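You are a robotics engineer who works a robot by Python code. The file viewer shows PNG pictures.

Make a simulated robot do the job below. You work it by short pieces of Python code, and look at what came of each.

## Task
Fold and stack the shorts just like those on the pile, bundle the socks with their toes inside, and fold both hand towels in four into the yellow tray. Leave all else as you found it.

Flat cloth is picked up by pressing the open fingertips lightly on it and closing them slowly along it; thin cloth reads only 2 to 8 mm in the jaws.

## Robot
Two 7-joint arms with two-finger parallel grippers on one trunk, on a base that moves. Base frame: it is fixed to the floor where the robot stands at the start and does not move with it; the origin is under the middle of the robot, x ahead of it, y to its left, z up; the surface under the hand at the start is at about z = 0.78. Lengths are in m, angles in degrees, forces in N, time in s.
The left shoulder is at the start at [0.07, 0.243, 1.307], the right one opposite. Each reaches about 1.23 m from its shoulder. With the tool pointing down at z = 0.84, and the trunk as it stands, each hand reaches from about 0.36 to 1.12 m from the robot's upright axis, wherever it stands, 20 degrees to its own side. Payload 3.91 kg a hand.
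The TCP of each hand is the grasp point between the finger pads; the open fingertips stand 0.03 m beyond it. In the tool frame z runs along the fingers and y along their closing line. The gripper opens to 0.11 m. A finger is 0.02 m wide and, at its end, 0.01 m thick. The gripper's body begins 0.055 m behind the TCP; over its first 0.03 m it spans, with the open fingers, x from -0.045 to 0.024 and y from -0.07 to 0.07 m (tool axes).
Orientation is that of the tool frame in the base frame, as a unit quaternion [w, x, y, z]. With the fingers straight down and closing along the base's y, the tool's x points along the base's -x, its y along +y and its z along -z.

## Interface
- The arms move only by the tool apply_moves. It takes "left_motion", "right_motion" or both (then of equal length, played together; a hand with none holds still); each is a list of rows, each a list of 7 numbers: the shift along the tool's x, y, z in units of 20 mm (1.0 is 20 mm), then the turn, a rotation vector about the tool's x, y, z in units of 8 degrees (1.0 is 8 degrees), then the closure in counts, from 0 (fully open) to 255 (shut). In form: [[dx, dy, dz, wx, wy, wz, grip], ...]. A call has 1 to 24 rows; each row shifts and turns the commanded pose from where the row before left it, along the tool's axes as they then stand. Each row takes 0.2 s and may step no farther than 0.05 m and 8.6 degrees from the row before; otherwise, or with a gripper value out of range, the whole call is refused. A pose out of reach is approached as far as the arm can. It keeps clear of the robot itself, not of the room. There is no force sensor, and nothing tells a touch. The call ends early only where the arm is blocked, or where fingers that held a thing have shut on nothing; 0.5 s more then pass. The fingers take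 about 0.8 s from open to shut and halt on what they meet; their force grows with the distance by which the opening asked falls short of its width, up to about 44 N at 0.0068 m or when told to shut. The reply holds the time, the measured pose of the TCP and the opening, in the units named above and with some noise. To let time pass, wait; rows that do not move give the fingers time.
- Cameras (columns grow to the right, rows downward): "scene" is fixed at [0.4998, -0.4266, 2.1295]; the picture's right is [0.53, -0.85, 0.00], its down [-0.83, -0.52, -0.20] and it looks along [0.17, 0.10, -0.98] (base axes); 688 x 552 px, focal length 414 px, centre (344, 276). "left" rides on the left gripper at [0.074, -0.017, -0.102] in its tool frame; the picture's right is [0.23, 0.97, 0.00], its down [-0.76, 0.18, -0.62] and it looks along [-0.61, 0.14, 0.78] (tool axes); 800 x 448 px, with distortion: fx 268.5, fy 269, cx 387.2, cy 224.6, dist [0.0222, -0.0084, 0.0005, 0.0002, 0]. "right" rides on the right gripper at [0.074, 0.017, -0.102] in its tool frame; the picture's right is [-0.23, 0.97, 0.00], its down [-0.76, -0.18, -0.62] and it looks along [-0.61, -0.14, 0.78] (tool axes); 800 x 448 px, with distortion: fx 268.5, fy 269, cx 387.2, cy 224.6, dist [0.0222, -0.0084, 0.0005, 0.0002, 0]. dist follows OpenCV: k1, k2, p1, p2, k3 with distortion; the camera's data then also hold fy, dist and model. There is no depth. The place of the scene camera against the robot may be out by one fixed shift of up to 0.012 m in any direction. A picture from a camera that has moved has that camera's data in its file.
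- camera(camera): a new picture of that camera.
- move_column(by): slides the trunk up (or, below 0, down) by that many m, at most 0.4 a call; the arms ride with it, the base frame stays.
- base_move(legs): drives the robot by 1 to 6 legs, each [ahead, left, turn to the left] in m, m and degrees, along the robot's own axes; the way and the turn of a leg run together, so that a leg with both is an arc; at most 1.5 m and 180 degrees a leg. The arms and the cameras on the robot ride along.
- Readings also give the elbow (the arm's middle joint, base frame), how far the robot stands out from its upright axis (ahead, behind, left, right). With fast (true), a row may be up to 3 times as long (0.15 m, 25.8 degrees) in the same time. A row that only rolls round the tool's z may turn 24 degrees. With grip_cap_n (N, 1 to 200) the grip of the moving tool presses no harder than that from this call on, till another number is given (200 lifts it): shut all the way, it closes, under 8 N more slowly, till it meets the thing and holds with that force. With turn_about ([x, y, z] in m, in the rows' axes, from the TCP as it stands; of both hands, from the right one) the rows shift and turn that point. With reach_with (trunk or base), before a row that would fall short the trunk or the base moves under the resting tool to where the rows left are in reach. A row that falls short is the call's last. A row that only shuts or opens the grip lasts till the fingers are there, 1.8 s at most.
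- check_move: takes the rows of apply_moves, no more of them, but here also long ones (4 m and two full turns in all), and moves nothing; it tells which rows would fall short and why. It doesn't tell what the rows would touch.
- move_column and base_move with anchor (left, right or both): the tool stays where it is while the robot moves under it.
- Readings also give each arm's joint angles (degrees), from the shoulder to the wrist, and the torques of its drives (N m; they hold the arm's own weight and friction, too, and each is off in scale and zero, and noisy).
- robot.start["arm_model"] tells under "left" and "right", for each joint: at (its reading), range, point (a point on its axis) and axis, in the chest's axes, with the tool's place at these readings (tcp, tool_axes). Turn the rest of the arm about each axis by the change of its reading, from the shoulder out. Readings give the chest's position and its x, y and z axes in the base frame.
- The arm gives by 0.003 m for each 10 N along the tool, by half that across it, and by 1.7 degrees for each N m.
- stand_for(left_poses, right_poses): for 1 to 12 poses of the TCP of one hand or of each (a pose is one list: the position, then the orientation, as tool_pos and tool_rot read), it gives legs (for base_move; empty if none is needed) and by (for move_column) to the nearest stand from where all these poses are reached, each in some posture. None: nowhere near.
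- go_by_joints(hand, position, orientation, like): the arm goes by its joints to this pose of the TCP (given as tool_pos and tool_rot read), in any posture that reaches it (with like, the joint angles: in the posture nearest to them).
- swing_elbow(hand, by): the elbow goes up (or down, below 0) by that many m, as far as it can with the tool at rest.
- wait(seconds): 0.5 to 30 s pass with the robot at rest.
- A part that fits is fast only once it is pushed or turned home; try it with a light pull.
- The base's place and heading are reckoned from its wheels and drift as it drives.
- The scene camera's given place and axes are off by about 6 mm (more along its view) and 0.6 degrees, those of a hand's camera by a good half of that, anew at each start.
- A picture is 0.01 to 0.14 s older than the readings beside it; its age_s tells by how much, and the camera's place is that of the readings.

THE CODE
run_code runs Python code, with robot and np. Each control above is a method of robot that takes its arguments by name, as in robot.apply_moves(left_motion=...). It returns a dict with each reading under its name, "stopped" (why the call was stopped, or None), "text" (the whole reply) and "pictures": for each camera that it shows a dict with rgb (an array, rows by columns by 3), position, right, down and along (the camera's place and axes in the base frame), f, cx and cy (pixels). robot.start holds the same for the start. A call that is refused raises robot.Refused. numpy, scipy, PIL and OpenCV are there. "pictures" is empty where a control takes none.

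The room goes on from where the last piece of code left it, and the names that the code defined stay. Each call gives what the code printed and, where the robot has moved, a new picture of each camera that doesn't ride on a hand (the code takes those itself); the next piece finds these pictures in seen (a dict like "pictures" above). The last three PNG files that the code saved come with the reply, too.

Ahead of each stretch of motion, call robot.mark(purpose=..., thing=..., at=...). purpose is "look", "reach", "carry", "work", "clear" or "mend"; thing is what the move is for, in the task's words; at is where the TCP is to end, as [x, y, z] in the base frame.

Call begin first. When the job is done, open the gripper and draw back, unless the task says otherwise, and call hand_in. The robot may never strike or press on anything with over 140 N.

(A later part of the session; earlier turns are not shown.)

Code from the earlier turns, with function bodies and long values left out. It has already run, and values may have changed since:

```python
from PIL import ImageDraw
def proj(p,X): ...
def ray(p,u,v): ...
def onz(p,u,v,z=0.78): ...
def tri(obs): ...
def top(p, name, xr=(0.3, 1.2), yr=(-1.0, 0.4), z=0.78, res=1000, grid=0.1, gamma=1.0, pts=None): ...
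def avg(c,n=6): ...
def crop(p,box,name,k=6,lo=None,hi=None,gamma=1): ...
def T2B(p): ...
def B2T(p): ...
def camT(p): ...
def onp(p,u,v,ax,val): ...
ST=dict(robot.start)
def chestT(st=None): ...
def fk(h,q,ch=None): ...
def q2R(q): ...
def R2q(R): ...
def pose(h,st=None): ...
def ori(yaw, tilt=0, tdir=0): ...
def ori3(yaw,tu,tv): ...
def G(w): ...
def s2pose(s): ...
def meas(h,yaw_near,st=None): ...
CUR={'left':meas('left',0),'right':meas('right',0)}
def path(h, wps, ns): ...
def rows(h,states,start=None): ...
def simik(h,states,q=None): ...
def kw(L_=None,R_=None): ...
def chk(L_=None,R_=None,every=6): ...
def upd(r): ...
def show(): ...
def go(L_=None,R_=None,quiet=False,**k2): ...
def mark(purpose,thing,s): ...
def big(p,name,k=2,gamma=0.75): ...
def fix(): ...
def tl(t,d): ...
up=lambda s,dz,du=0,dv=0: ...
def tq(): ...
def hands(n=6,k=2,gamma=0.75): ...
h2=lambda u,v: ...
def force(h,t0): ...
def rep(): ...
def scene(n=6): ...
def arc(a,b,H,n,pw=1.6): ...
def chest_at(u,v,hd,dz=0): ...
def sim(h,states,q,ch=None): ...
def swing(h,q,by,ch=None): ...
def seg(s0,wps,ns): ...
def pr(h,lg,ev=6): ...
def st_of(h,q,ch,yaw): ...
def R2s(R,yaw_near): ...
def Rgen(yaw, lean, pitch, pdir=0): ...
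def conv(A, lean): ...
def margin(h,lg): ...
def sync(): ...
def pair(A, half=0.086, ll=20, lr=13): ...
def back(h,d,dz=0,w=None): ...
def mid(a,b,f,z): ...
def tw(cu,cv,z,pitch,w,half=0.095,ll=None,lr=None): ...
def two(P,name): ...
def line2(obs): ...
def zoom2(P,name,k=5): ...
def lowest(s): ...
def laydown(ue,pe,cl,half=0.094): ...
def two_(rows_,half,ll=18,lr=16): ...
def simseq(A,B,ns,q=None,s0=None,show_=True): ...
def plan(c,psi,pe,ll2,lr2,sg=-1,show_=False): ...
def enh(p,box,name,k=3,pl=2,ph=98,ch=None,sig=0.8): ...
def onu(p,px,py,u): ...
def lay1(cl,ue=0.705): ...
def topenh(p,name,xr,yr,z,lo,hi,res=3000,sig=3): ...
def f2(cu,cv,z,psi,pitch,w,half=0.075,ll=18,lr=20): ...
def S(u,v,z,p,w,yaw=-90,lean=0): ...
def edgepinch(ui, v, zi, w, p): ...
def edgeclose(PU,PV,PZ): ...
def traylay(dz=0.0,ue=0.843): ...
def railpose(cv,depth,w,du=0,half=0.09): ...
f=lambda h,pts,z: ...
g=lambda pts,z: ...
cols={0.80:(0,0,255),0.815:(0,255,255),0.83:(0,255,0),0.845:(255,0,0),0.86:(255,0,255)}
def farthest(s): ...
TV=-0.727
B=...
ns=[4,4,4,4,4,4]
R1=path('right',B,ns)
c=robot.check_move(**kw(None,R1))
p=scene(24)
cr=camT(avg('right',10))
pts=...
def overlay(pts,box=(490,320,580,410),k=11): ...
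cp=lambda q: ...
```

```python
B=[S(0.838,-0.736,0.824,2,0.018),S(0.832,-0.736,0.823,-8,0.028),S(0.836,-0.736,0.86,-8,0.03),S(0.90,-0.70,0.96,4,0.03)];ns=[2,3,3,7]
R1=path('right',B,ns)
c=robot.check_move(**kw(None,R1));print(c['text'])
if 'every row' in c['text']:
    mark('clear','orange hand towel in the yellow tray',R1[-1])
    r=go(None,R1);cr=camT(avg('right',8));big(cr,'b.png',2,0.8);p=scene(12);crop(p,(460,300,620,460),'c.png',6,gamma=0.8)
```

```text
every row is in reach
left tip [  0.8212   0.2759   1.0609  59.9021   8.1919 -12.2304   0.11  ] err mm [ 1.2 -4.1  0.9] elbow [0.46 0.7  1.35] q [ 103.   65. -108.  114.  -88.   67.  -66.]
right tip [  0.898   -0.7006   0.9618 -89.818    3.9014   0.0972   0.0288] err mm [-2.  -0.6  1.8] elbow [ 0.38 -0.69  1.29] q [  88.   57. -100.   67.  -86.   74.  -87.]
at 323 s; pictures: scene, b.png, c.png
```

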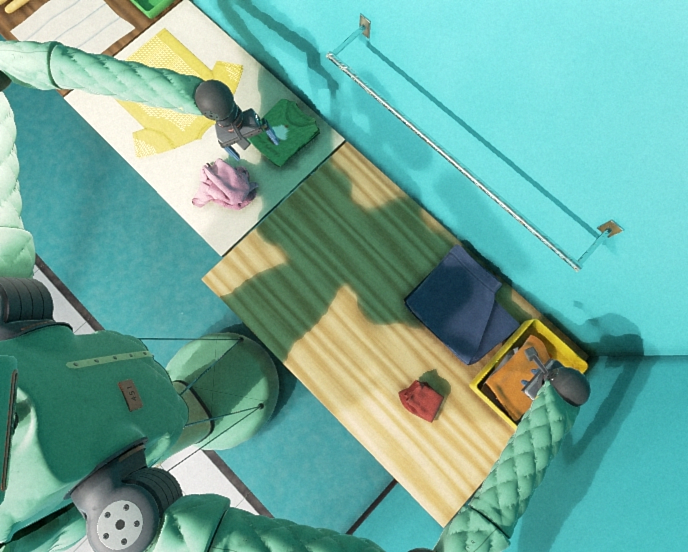

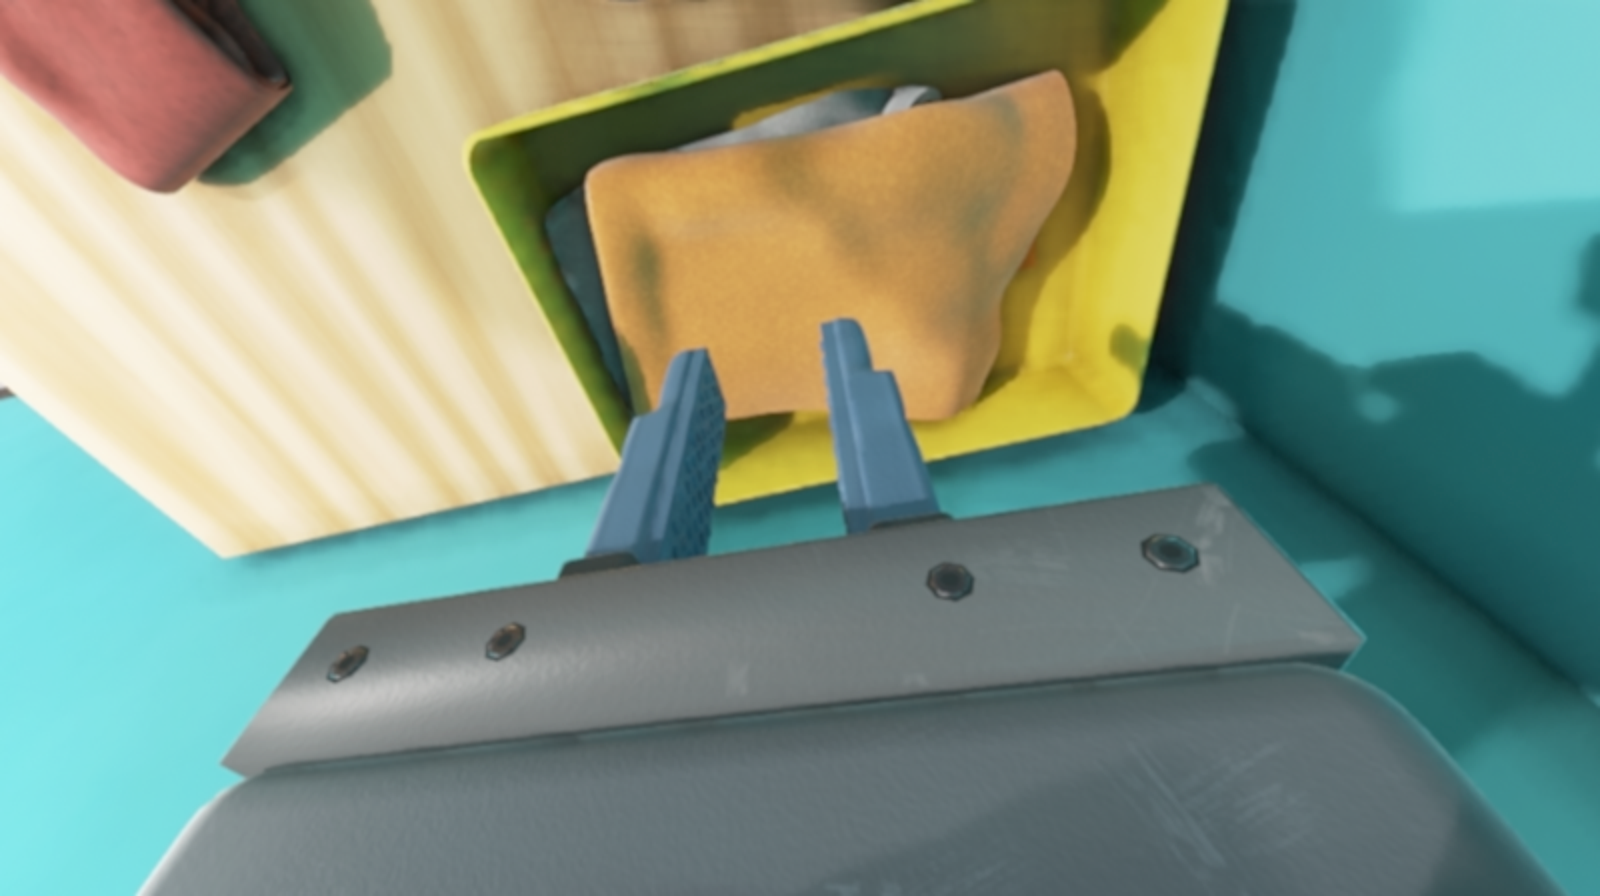

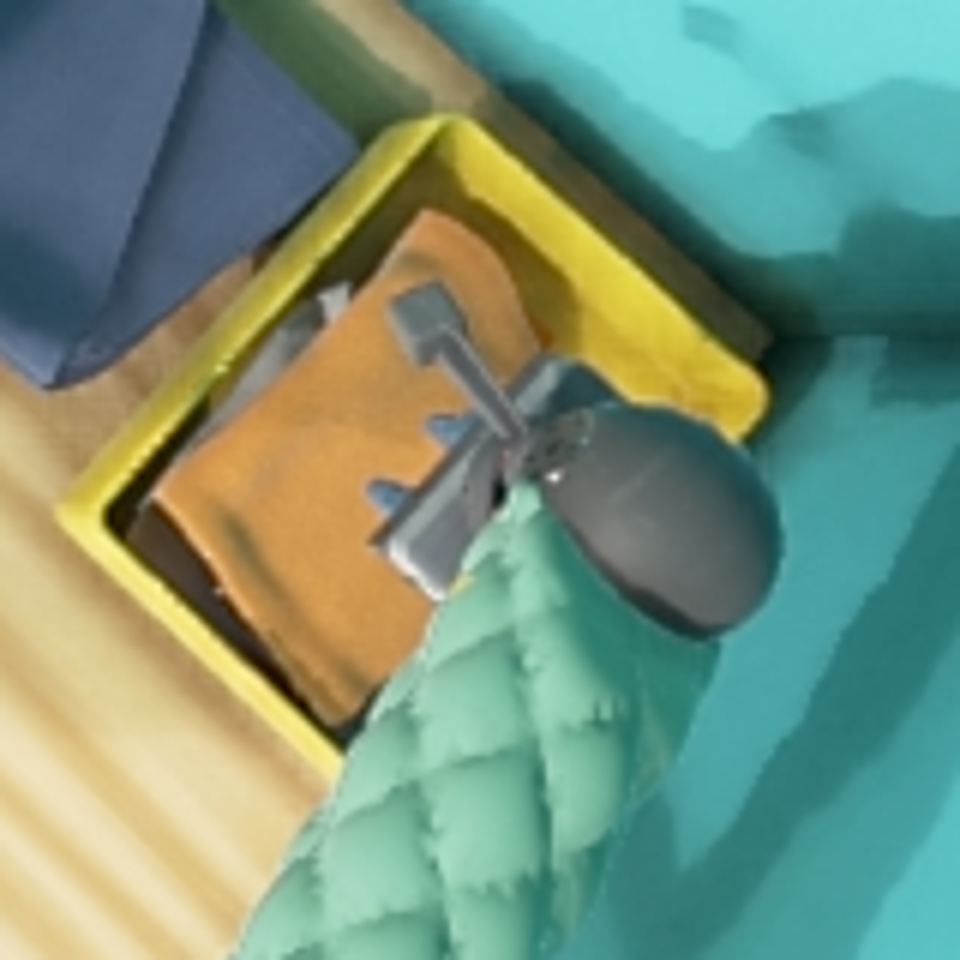

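```python
cr=camT(avg('right',24));crop(cr,(380,15,560,110),'a.png',8,gamma=0.7)
p=scene(24);crop(p,(500,335,535,370),'b.png',24,gamma=0.7)
print(cr['position'])
for z in (0.79,0.80,0.81,0.82): print(z,[onz(cr,*h2(*q),z).round(3)[:2].tolist() for q in [(700,143),(780,112),(840,92),(890,92),(915,86),(940,95),(885,110),(548,212)]])
print('orange',[onz(cr,*h2(*q),0.828).round(3)[:2].tolist() for q in [(588,175),(800,133),(960,98),(1060,70),(1075,140),(1000,290),(990,375),(945,420),(740,417),(625,370)]])
top(cr,'c.png',(0.78,1.1),(-0.86,-0.62),0.82,3000,0.02,0.8);
```

```text
[ 0.9063 -0.6275  1.0956]
0.79 [[0.88, -0.665], [0.921, -0.662], [0.951, -0.661], [0.975, -0.666], [0.987, -0.667], [0.998, -0.673], [0.971, -0.673], [0.794, -0.677]]
0.8 [[0.881, -0.664], [0.921, -0.661], [0.95, -0.66], [0.972, -0.665], [0.984, -0.666], [0.995, -0.672], [0.969, -0.672], [0.797, -0.675]]
0.81 [[0.882, -0.663], [0.92, -0.66], [0.948, -0.659], [0.97, -0.664], [0.981, -0.664], [0.992, -0.67], [0.967, -0.67], [0.801, -0.674]]
0.82 [[0.883, -0.662], [0.92, -0.659], [0.947, -0.658], [0.968, -0.663], [0.979, -0.663], [0.989, -0.669], [0.965, -0.669], [0.805, -0.672]]
orange [[0.832, -0.661], [0.926, -0.667], [0.995, -0.671], [1.037, -0.671], [1.046, -0.699], [1.015, -0.762], [1.011, -0.814], [0.984, -0.839], [0.862, -0.803], [0.809, -0.756]]
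at 323 s; pictures: a.png, b.png, c.png
```

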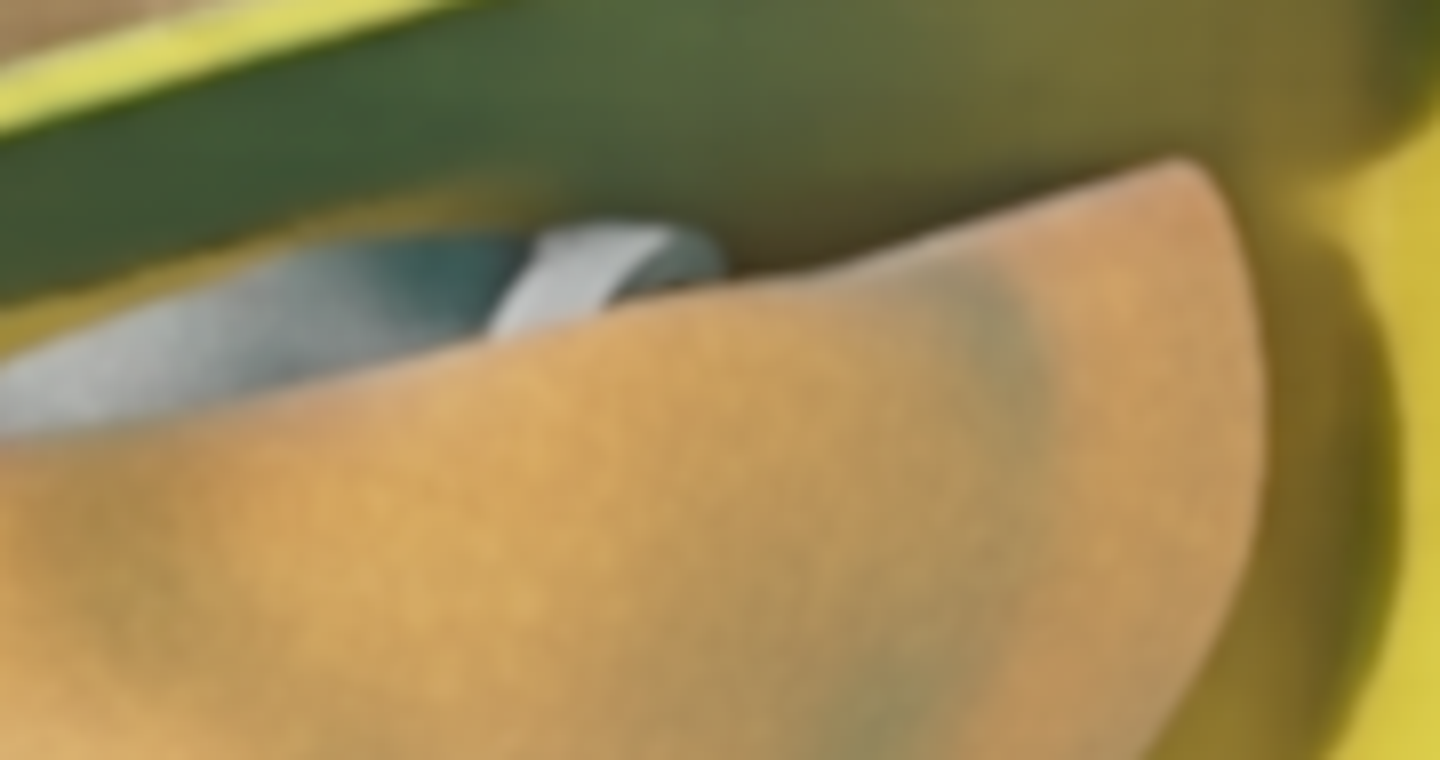

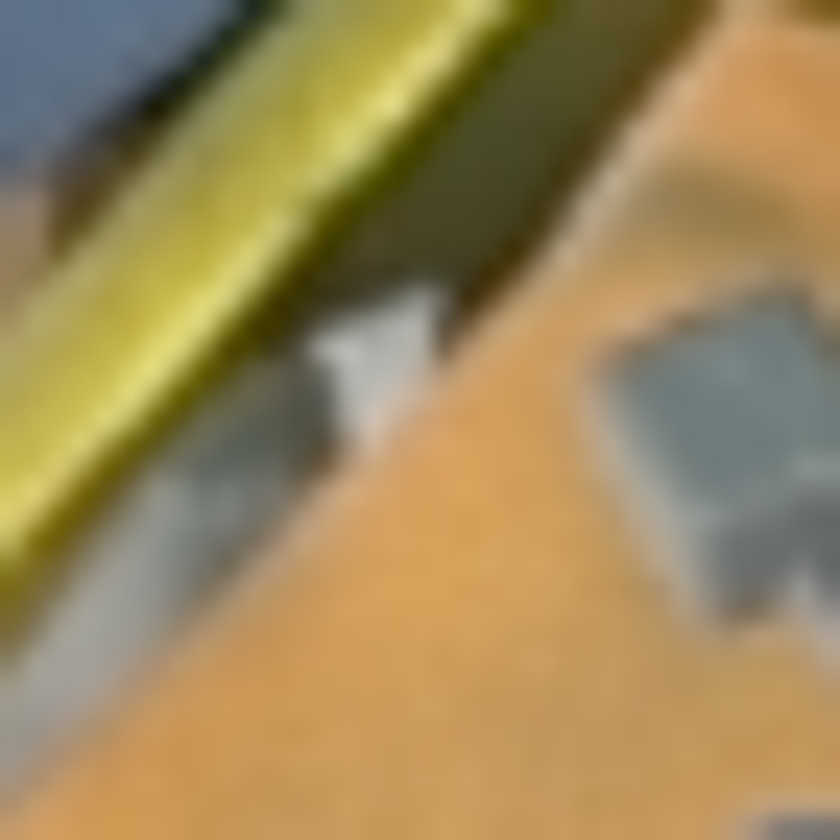

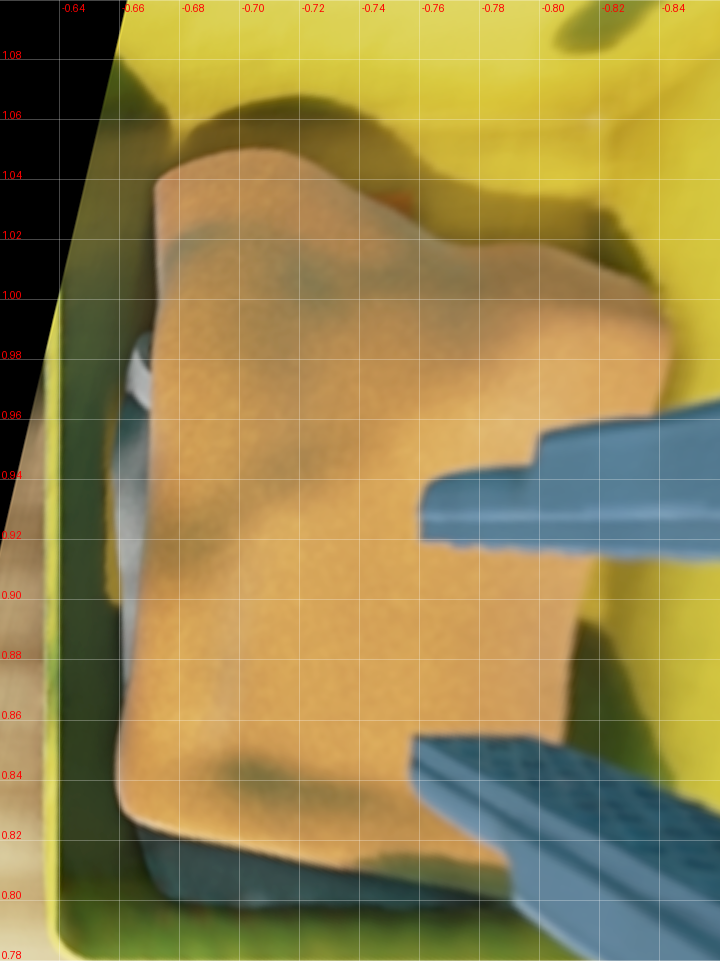

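```python
print(ST['stands out'],ST['robot x, y, heading'],ST['trunk travel left (down, up)'])
B=[S(0.858,-0.712,0.905,0,0.04),S(0.838,-0.718,0.868,-3,0.042)];ns=[4,3]
R1=path('right',B,ns)
c=robot.check_move(**kw(None,R1));print(c['text'])
if 'every row' in c['text']:
    mark('mend','orange hand towel: near edge, to re-lay it',R1[-1])
    r=go(None,R1);cr=camT(avg('right',12));big(cr,'b.png',2,0.65);p=scene(12);top(cr,'c.png',(0.77,0.92),(-0.84,-0.62),0.822,4500,0.01,0.6);print(cr['position'])
```

```text
[0.96, 0.27, 0.81, 0.76] [0.0679, 0.005, -18.5] [-0.751, 0.189]
every row is in reach
left tip [  0.8213   0.2754   1.061   59.9021   8.1919 -12.2304   0.11  ] err mm [ 1.3 -4.6  1. ] elbow [0.46 0.7  1.35] q [ 103.   65. -108.  114.  -88.   67.  -66.]
right tip [  0.8364  -0.7185   0.8692 -89.818   -3.0963  -0.0098   0.0417] err mm [-1.6 -0.5  1.2] elbow [ 0.37 -0.7   1.26] q [  83.   59. -104.   68.  -86.   73.  -88.]
[ 0.8609 -0.6451  1.001 ]
at 325 s; pictures: scene, b.png, c.png
```

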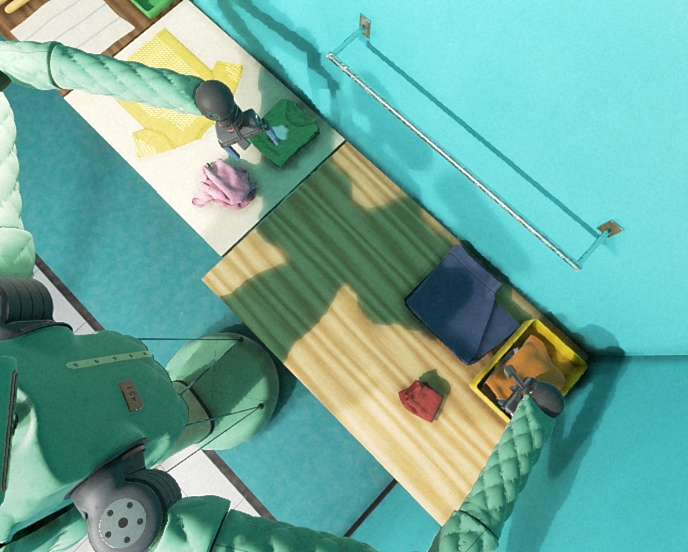

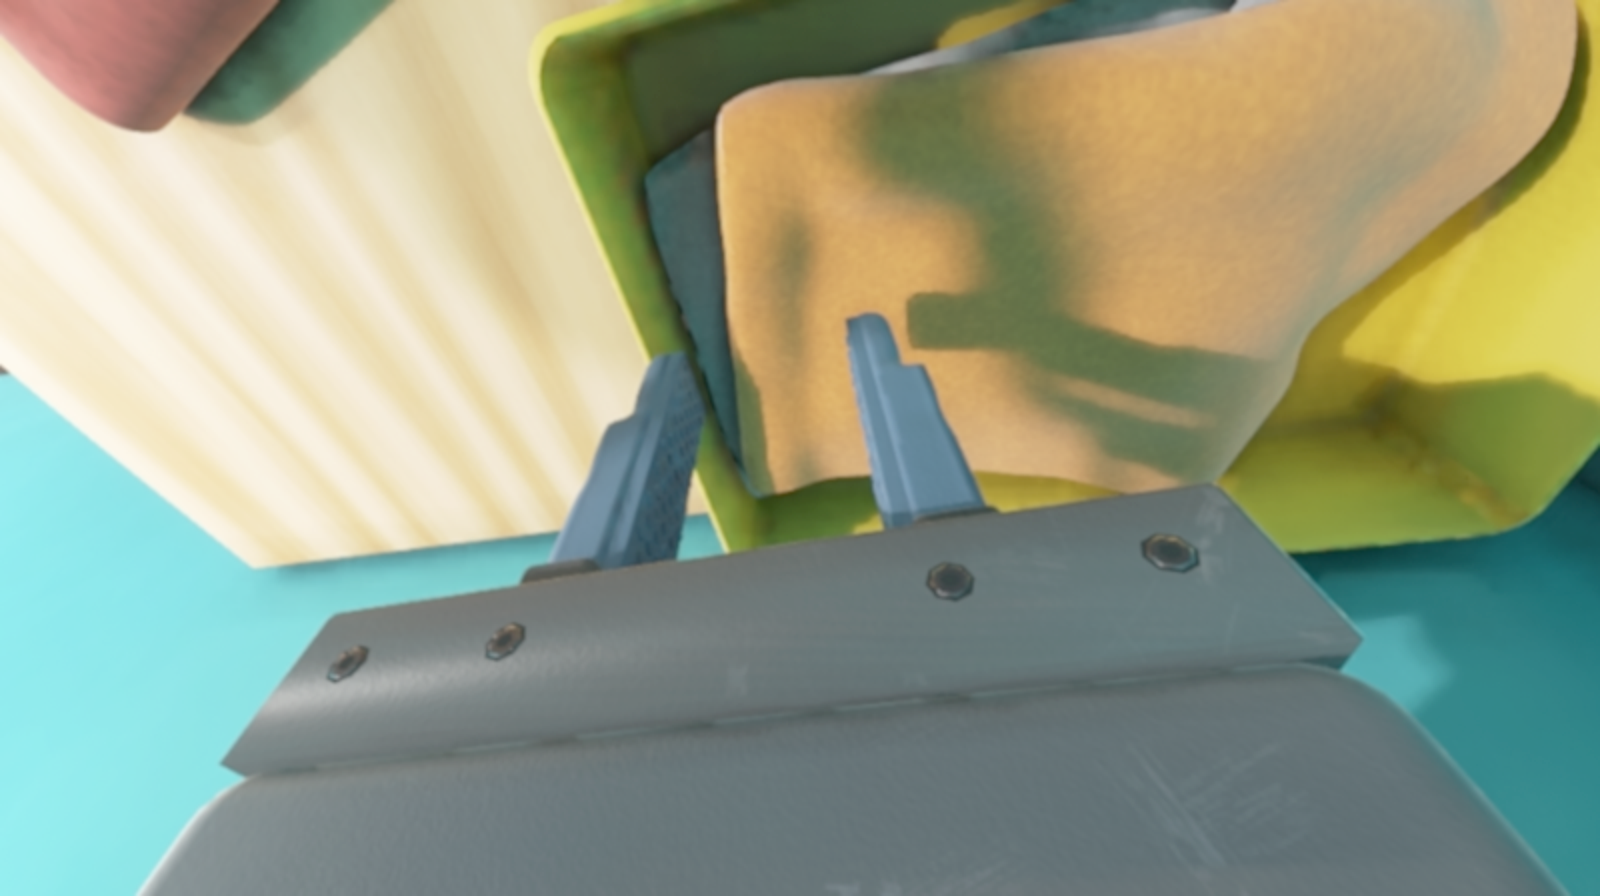

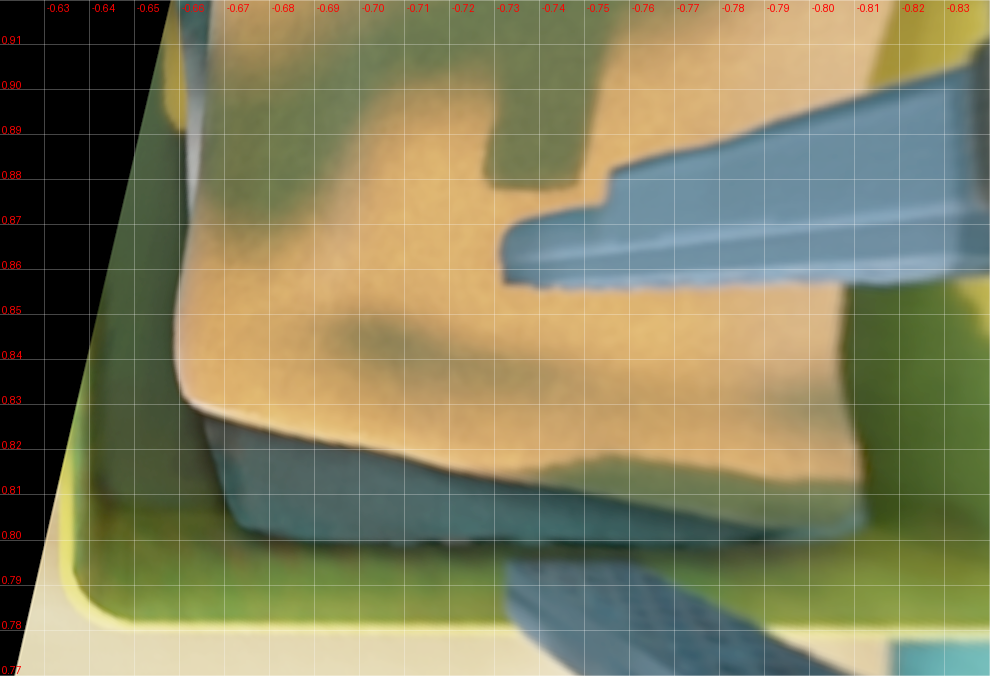

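```python
t0={h:np.array(ST[h+'_joint torques']) for h in CUR}
PU,PV,PZ=0.8505,-0.711,0.8045
s=edgepinch(PU,PV,PZ,0.036,-7);print(s)
R1=path('right',[up(s,0.03,0.002),up(s,0.008),s],[3,3,3])
mark('mend','orange hand towel: pinch its near edge',s)
r=go(None,R1);rep();cr=camT(avg('right',8));big(cr,'b.png',2,0.6)
```

```text
[  0.8326  -0.711    0.8067 -90.      -7.       0.       0.036 ]
left tip [  0.821    0.2762   1.061   59.9021   8.1919 -12.2304   0.11  ] err mm [ 1.  -3.8  1. ] elbow [0.46 0.7  1.35] q [ 103.   65. -108.  114.  -88.   67.  -66.]
right tip [  0.8317  -0.7106   0.8113 -89.835   -6.6969   0.0901   0.0367] err mm [-0.9  0.4  4.6] elbow [ 0.39 -0.68  1.23] q [  79.   55. -104.   63.  -85.   73.  -89.]
left cmd z 1.0600 meas z 1.0610 err [ 1.  -3.8  1. ] F [-3.   2.4  2.2] w 0.11
right cmd z 0.8067 meas z 0.8113 err [-0.9  0.4  4.6] F [ 5.7 -1.   3.4] w 0.0367
at 327 s; pictures: scene, b.png
```

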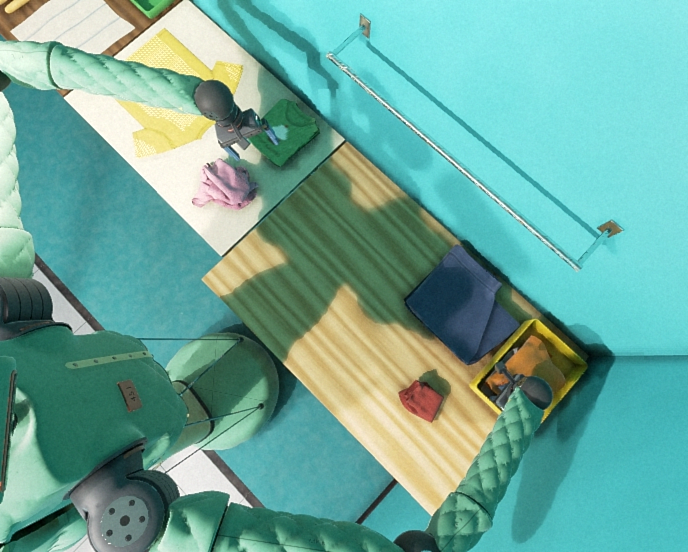

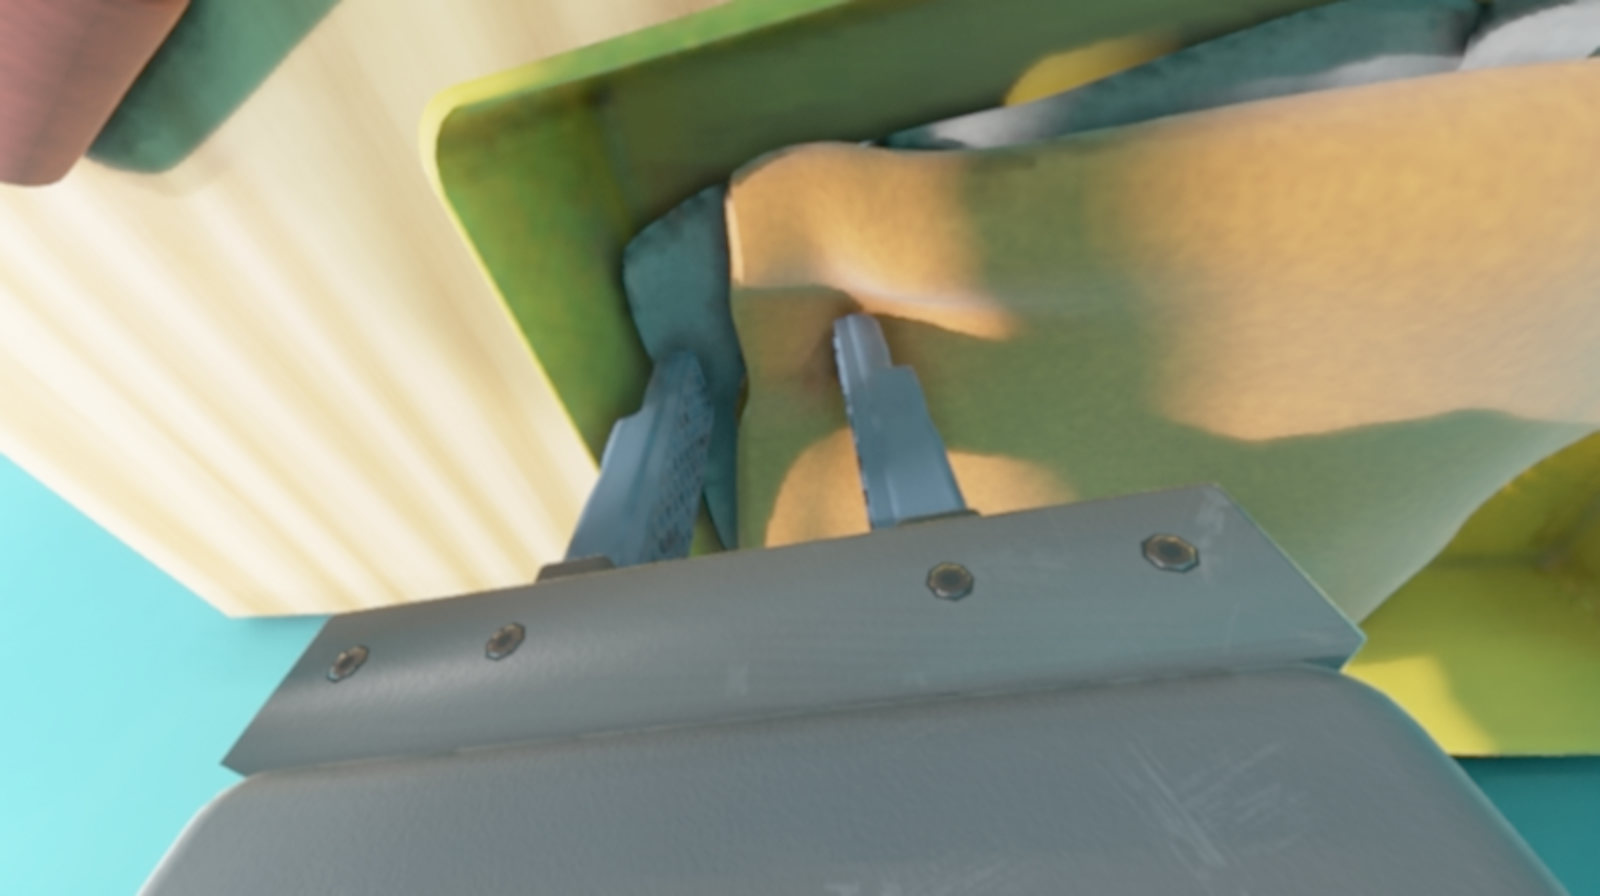

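```python
ws=[0.036,0.033,0.029,0.025,0.021,0.017,0.013,0.009,0.005,0.0,0.0]
ps=[-13,-14.5,-15,-14,-12,-8,-3,2,5,6,6]
out=[]
for w,p_ in zip(ws,ps):
    s=edgepinch(PU,PV,0.8052+0.01*max(0,np.sin(np.radians(-p_))),max(min(w+0.003,0.036),0.01),p_);s[6]=w;out.append(s)
R1=np.array(out)
c=robot.check_move(**kw(None,R1));print(c['text'])
if 'every row' in c['text']:
    r=go(None,R1);rep();cr=camT(avg('right',8));big(cr,'b.png',2,0.6)
```

```text
every row is in reach
left tip [  0.8213   0.2763   1.0607  59.9021   8.1919 -12.2304   0.11  ] err mm [ 1.3 -3.7  0.7] elbow [0.46 0.7  1.35] q [ 103.   65. -108.  114.  -88.   67.  -66.]
right tip [  0.8438  -0.7102   0.8094 -89.9072   5.6748   0.2851   0.0048] err mm [-1.8  0.8  4.8] elbow [ 0.35 -0.7   1.24] q [  78.   59. -103.   69.  -87.   60.  -86.]
left cmd z 1.0600 meas z 1.0607 err [ 1.3 -3.7  0.7] F [-0.2  0.8 -0.2] w 0.11
right cmd z 0.8047 meas z 0.8094 err [-1.8  0.8  4.8] F [5.6 0.7 4.4] w 0.0048
at 330 s; pictures: scene, b.png
```

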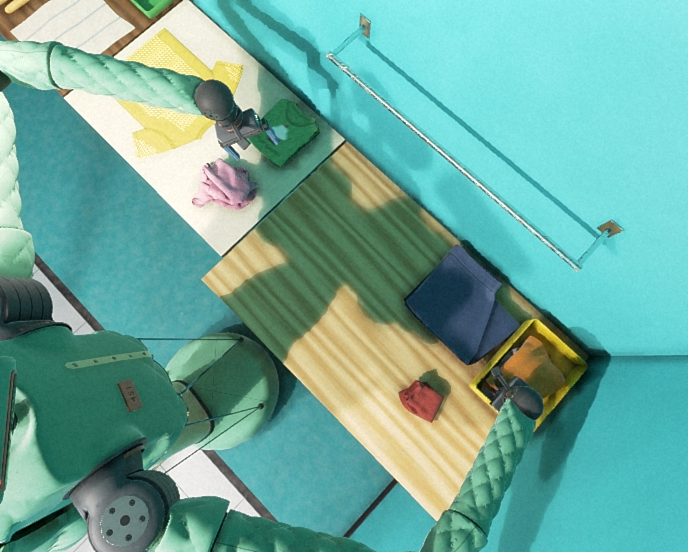

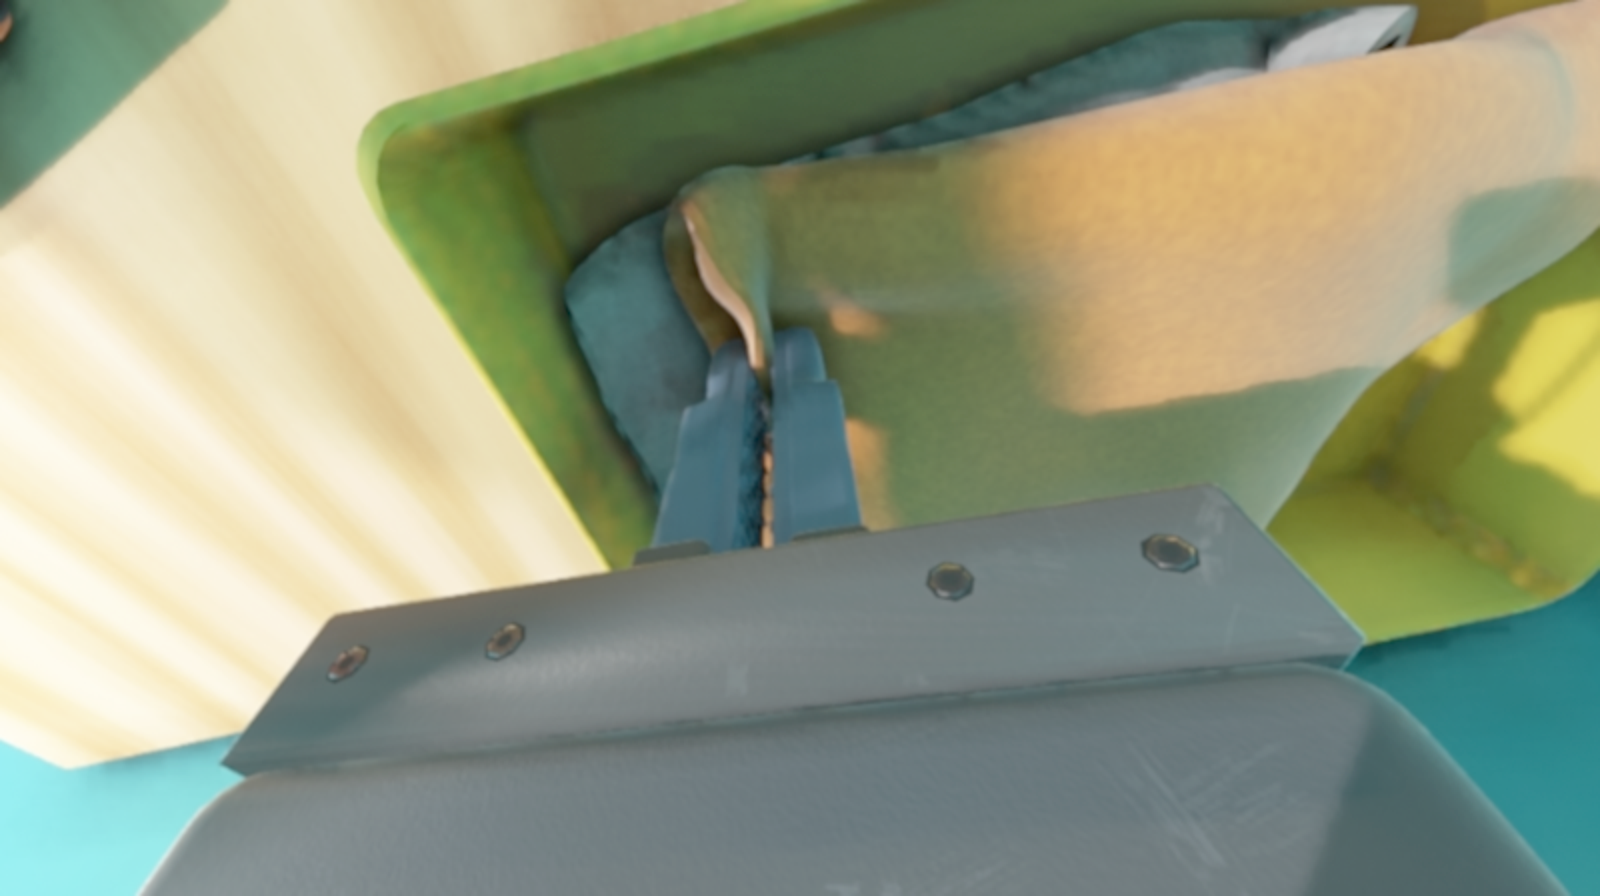

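```python
print(cr['position'])
for z in (0.805,0.812,0.82): print(z,[onz(cr,*h2(*q),z).round(4)[:2].tolist() for q in [(664,235),(675,285),(708,345),(568,290),(595,385),(655,490)]])
crop(cr,(270,70,450,260),'a.png',6,gamma=0.55);
```

```text
[ 0.848  -0.6375  0.9438]
0.805 [[0.8257, -0.6706], [0.8241, -0.683], [0.8272, -0.7014], [0.7977, -0.6773], [0.7926, -0.7046], [0.7945, -0.747]]
0.812 [[0.8269, -0.6689], [0.8253, -0.6807], [0.8283, -0.6982], [0.8002, -0.6753], [0.7953, -0.7012], [0.7972, -0.7415]]
0.82 [[0.8281, -0.667], [0.8267, -0.6781], [0.8295, -0.6945], [0.8031, -0.673], [0.7985, -0.6974], [0.8003, -0.7352]]
at 330 s; pictures: a.png
```

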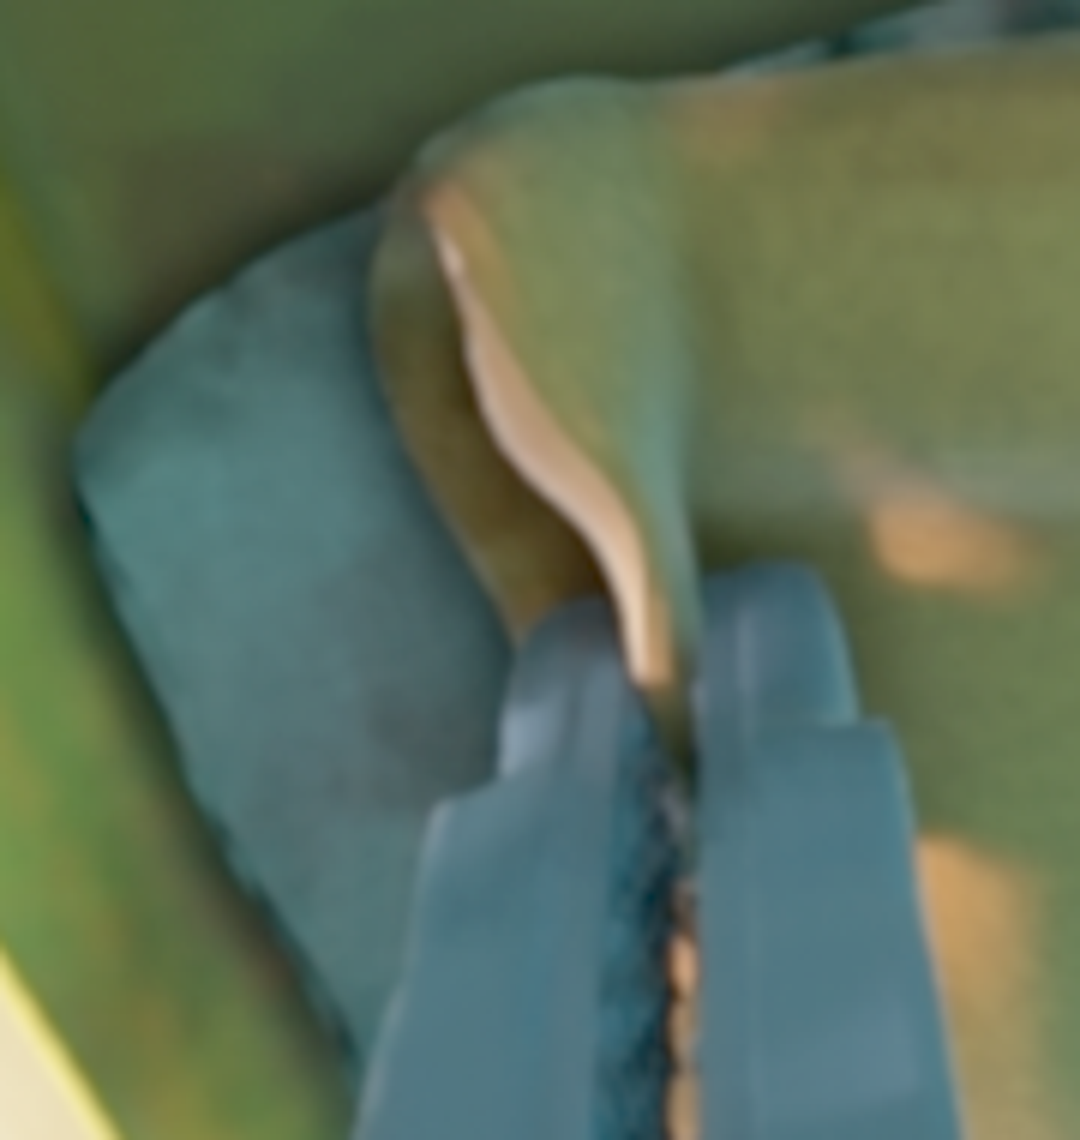

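```python
PU=0.8605
s=edgepinch(PU,PV,0.8052,0.04,0)
R1=np.array([S(0.844,PV,0.814,4,0.012),S(0.842,PV,0.819,2,0.028),S(0.8405,PV,0.82,0,0.04),S(0.8405,PV,0.818,0,0.04),up(s,0.006),s,s])
r=go(None,R1);rep();cr=camT(avg('right',8));big(cr,'b.png',2,0.6)
```

```text
left tip [  0.821    0.2761   1.0612  59.9021   8.1919 -12.2304   0.11  ] err mm [ 1.  -3.9  1.2] elbow [0.46 0.7  1.35] q [ 103.   65. -108.  114.  -88.   67.  -66.]
right tip [  0.8386  -0.7106   0.8096 -89.9792   0.2331   0.1065   0.04  ] err mm [-1.9  0.4  4.4] elbow [ 0.37 -0.69  1.24] q [  79.   58. -104.   66.  -86.   66.  -87.]
left cmd z 1.0600 meas z 1.0612 err [ 1.  -3.9  1.2] F [-3.   2.9  2.2] w 0.11
right cmd z 0.8052 meas z 0.8096 err [-1.9  0.4  4.4] F [ 4.8 -1.1  4.9] w 0.04
at 332 s; pictures: scene, b.png
```

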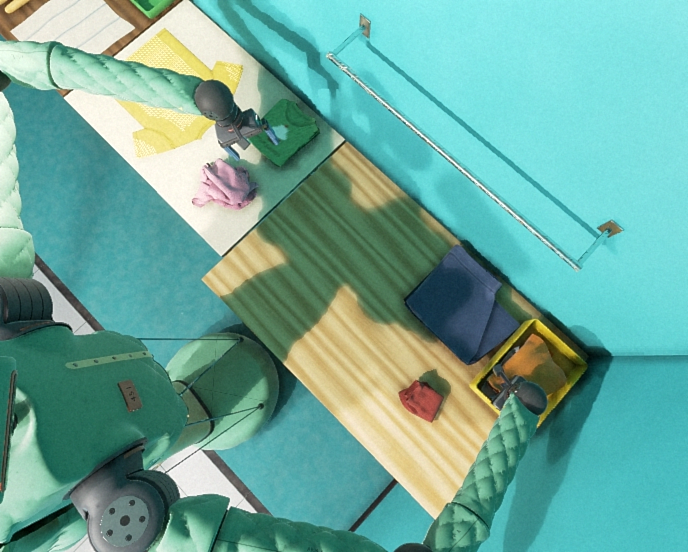

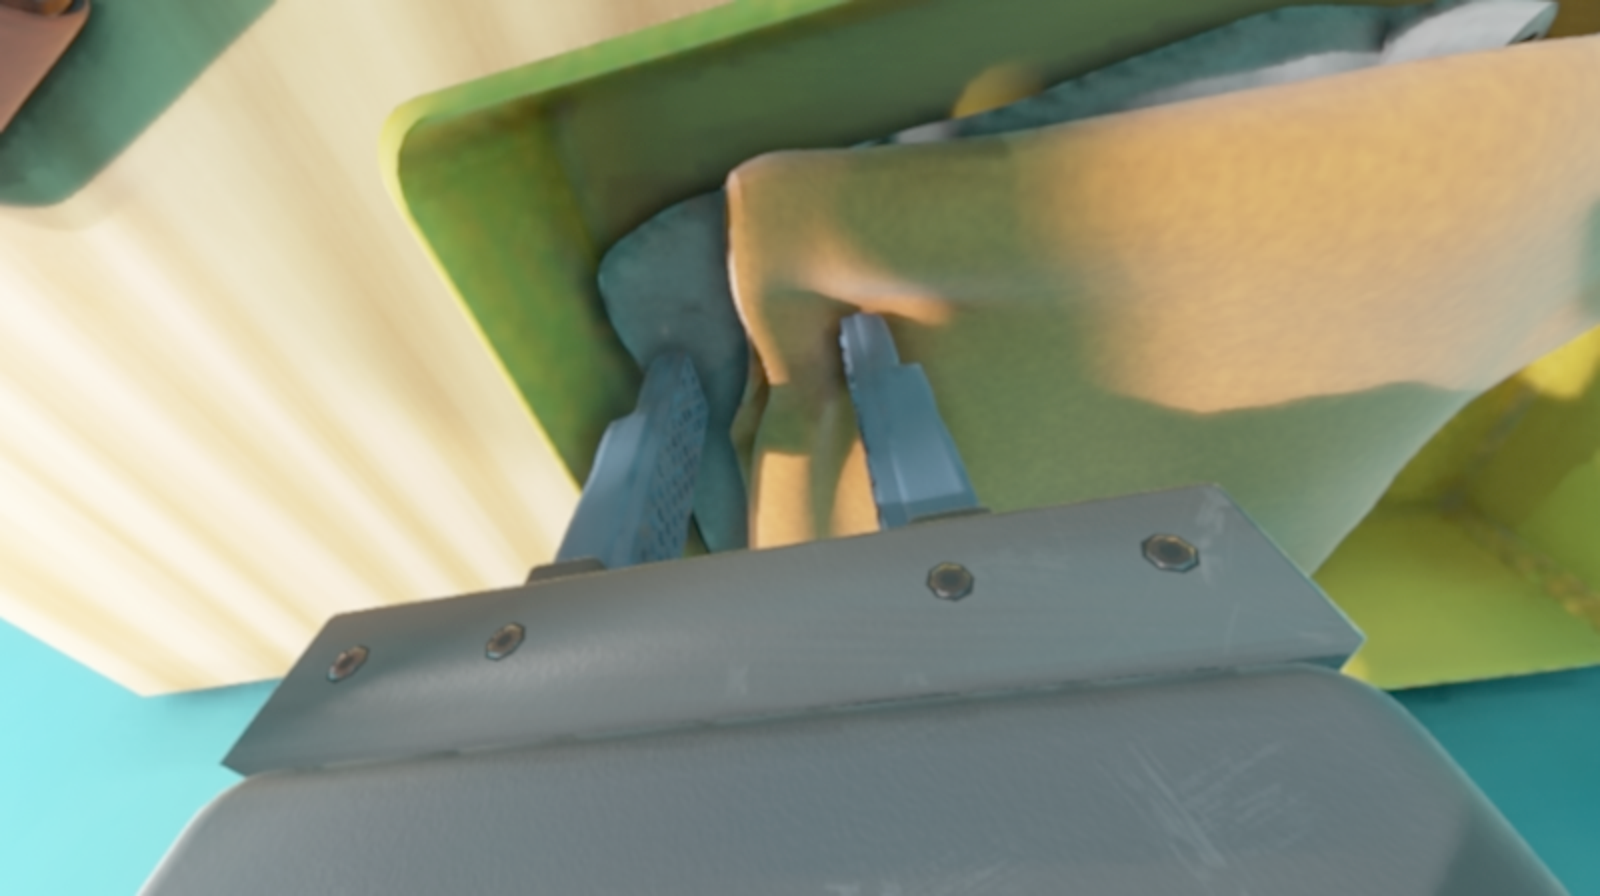

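```python
ws=[0.036,0.032,0.028,0.024,0.02,0.016,0.012,0.008,0.004,0.0,0.0]
ps=[2,5,8,10,11.5,12.5,13,13,13,13,13]
out=[]
for w,p_ in zip(ws,ps):
    s=edgepinch(PU,PV,0.8062,max(min(w+0.003,0.04),0.01),p_);s[6]=w;out.append(s)
R1=np.array(out)
r=go(None,R1);rep();cr=camT(avg('right',8));big(cr,'b.png',2,0.6)
```

```text
left tip [  0.8211   0.2762   1.061   59.9021   8.1919 -12.2304   0.11  ] err mm [ 1.1 -3.8  1. ] elbow [0.46 0.7  1.35] q [ 103.   65. -108.  114.  -88.   67.  -66.]
right tip [  0.8533  -0.7103   0.8088 -90.0484  12.711    0.2102   0.0081] err mm [-2.4  0.7  3.8] elbow [ 0.34 -0.71  1.23] q [  77.   61. -102.   72.  -90.   53.  -85.]
left cmd z 1.0600 meas z 1.0610 err [ 1.1 -3.8  1. ] F [-1.   0.2  0.2] w 0.11
right cmd z 0.8051 meas z 0.8088 err [-2.4  0.7  3.8] F [ 7.8 -1.   3.9] w 0.0081
at 334 s; pictures: scene, b.png
```

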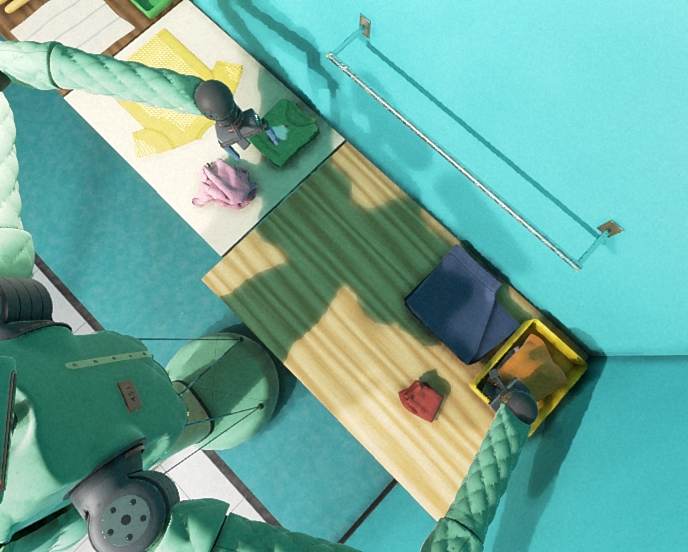

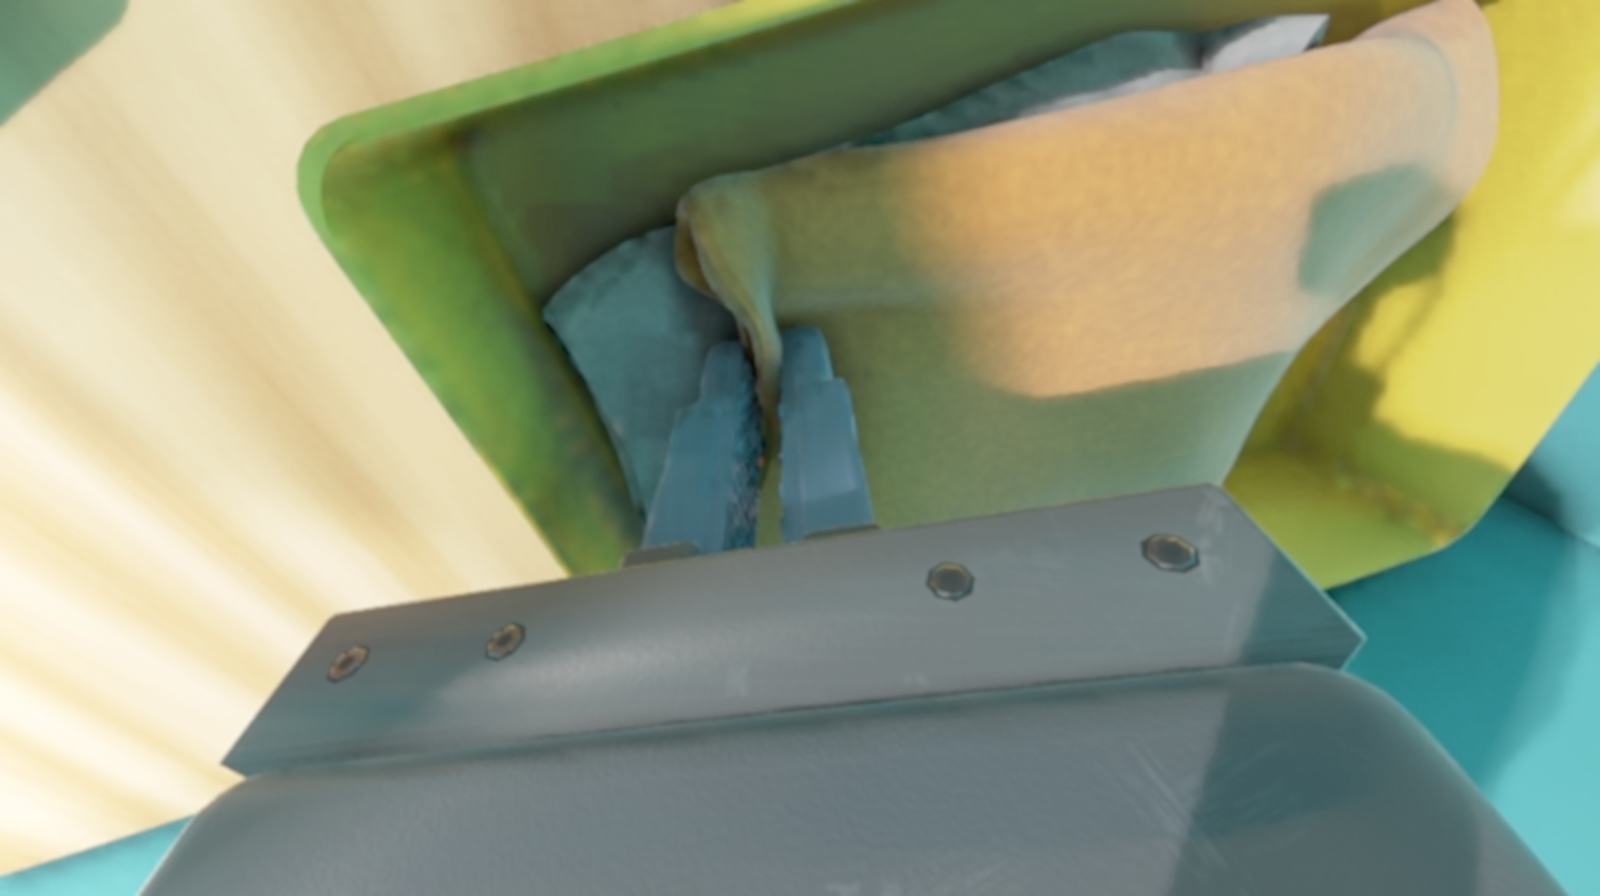

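```python
B=[S(0.872,PV,0.85,12,0),S(0.94,PV,0.955,10,0),S(0.99,-0.705,1.065,8,0),S(0.975,-0.67,1.13,6,0),S(0.91,-0.56,1.135,4,0)];ns=[3,5,5,4,5]
R1=path('right',B,ns)
c=robot.check_move(**kw(None,R1));print(c['text'])
if 'every row' in c['text']:
    mark('mend','orange hand towel: out of the tray, to re-lay it',R1[-1])
    r=go(None,R1);cr=camT(avg('right',6));big(cr,'b.png',2,0.8);p=scene(12);crop(p,(450,290,620,460),'c.png',6,gamma=0.8)
```

```text
every row is in reach
left tip [  0.8214   0.2764   1.0607  59.9021   8.1919 -12.2304   0.11  ] err mm [ 1.4 -3.6  0.7] elbow [0.46 0.7  1.35] q [ 103.   65. -108.  114.  -88.   67.  -66.]
right tip [  0.9087  -0.559    1.1366 -90.0684   4.0816  -0.0554   0.0081] err mm [-1.3  1.   1.6] elbow [ 0.4  -0.68  1.36] q [100.  55. -99.  80. -86.  86. -71.]
at 341 s; pictures: scene, b.png, c.png
```

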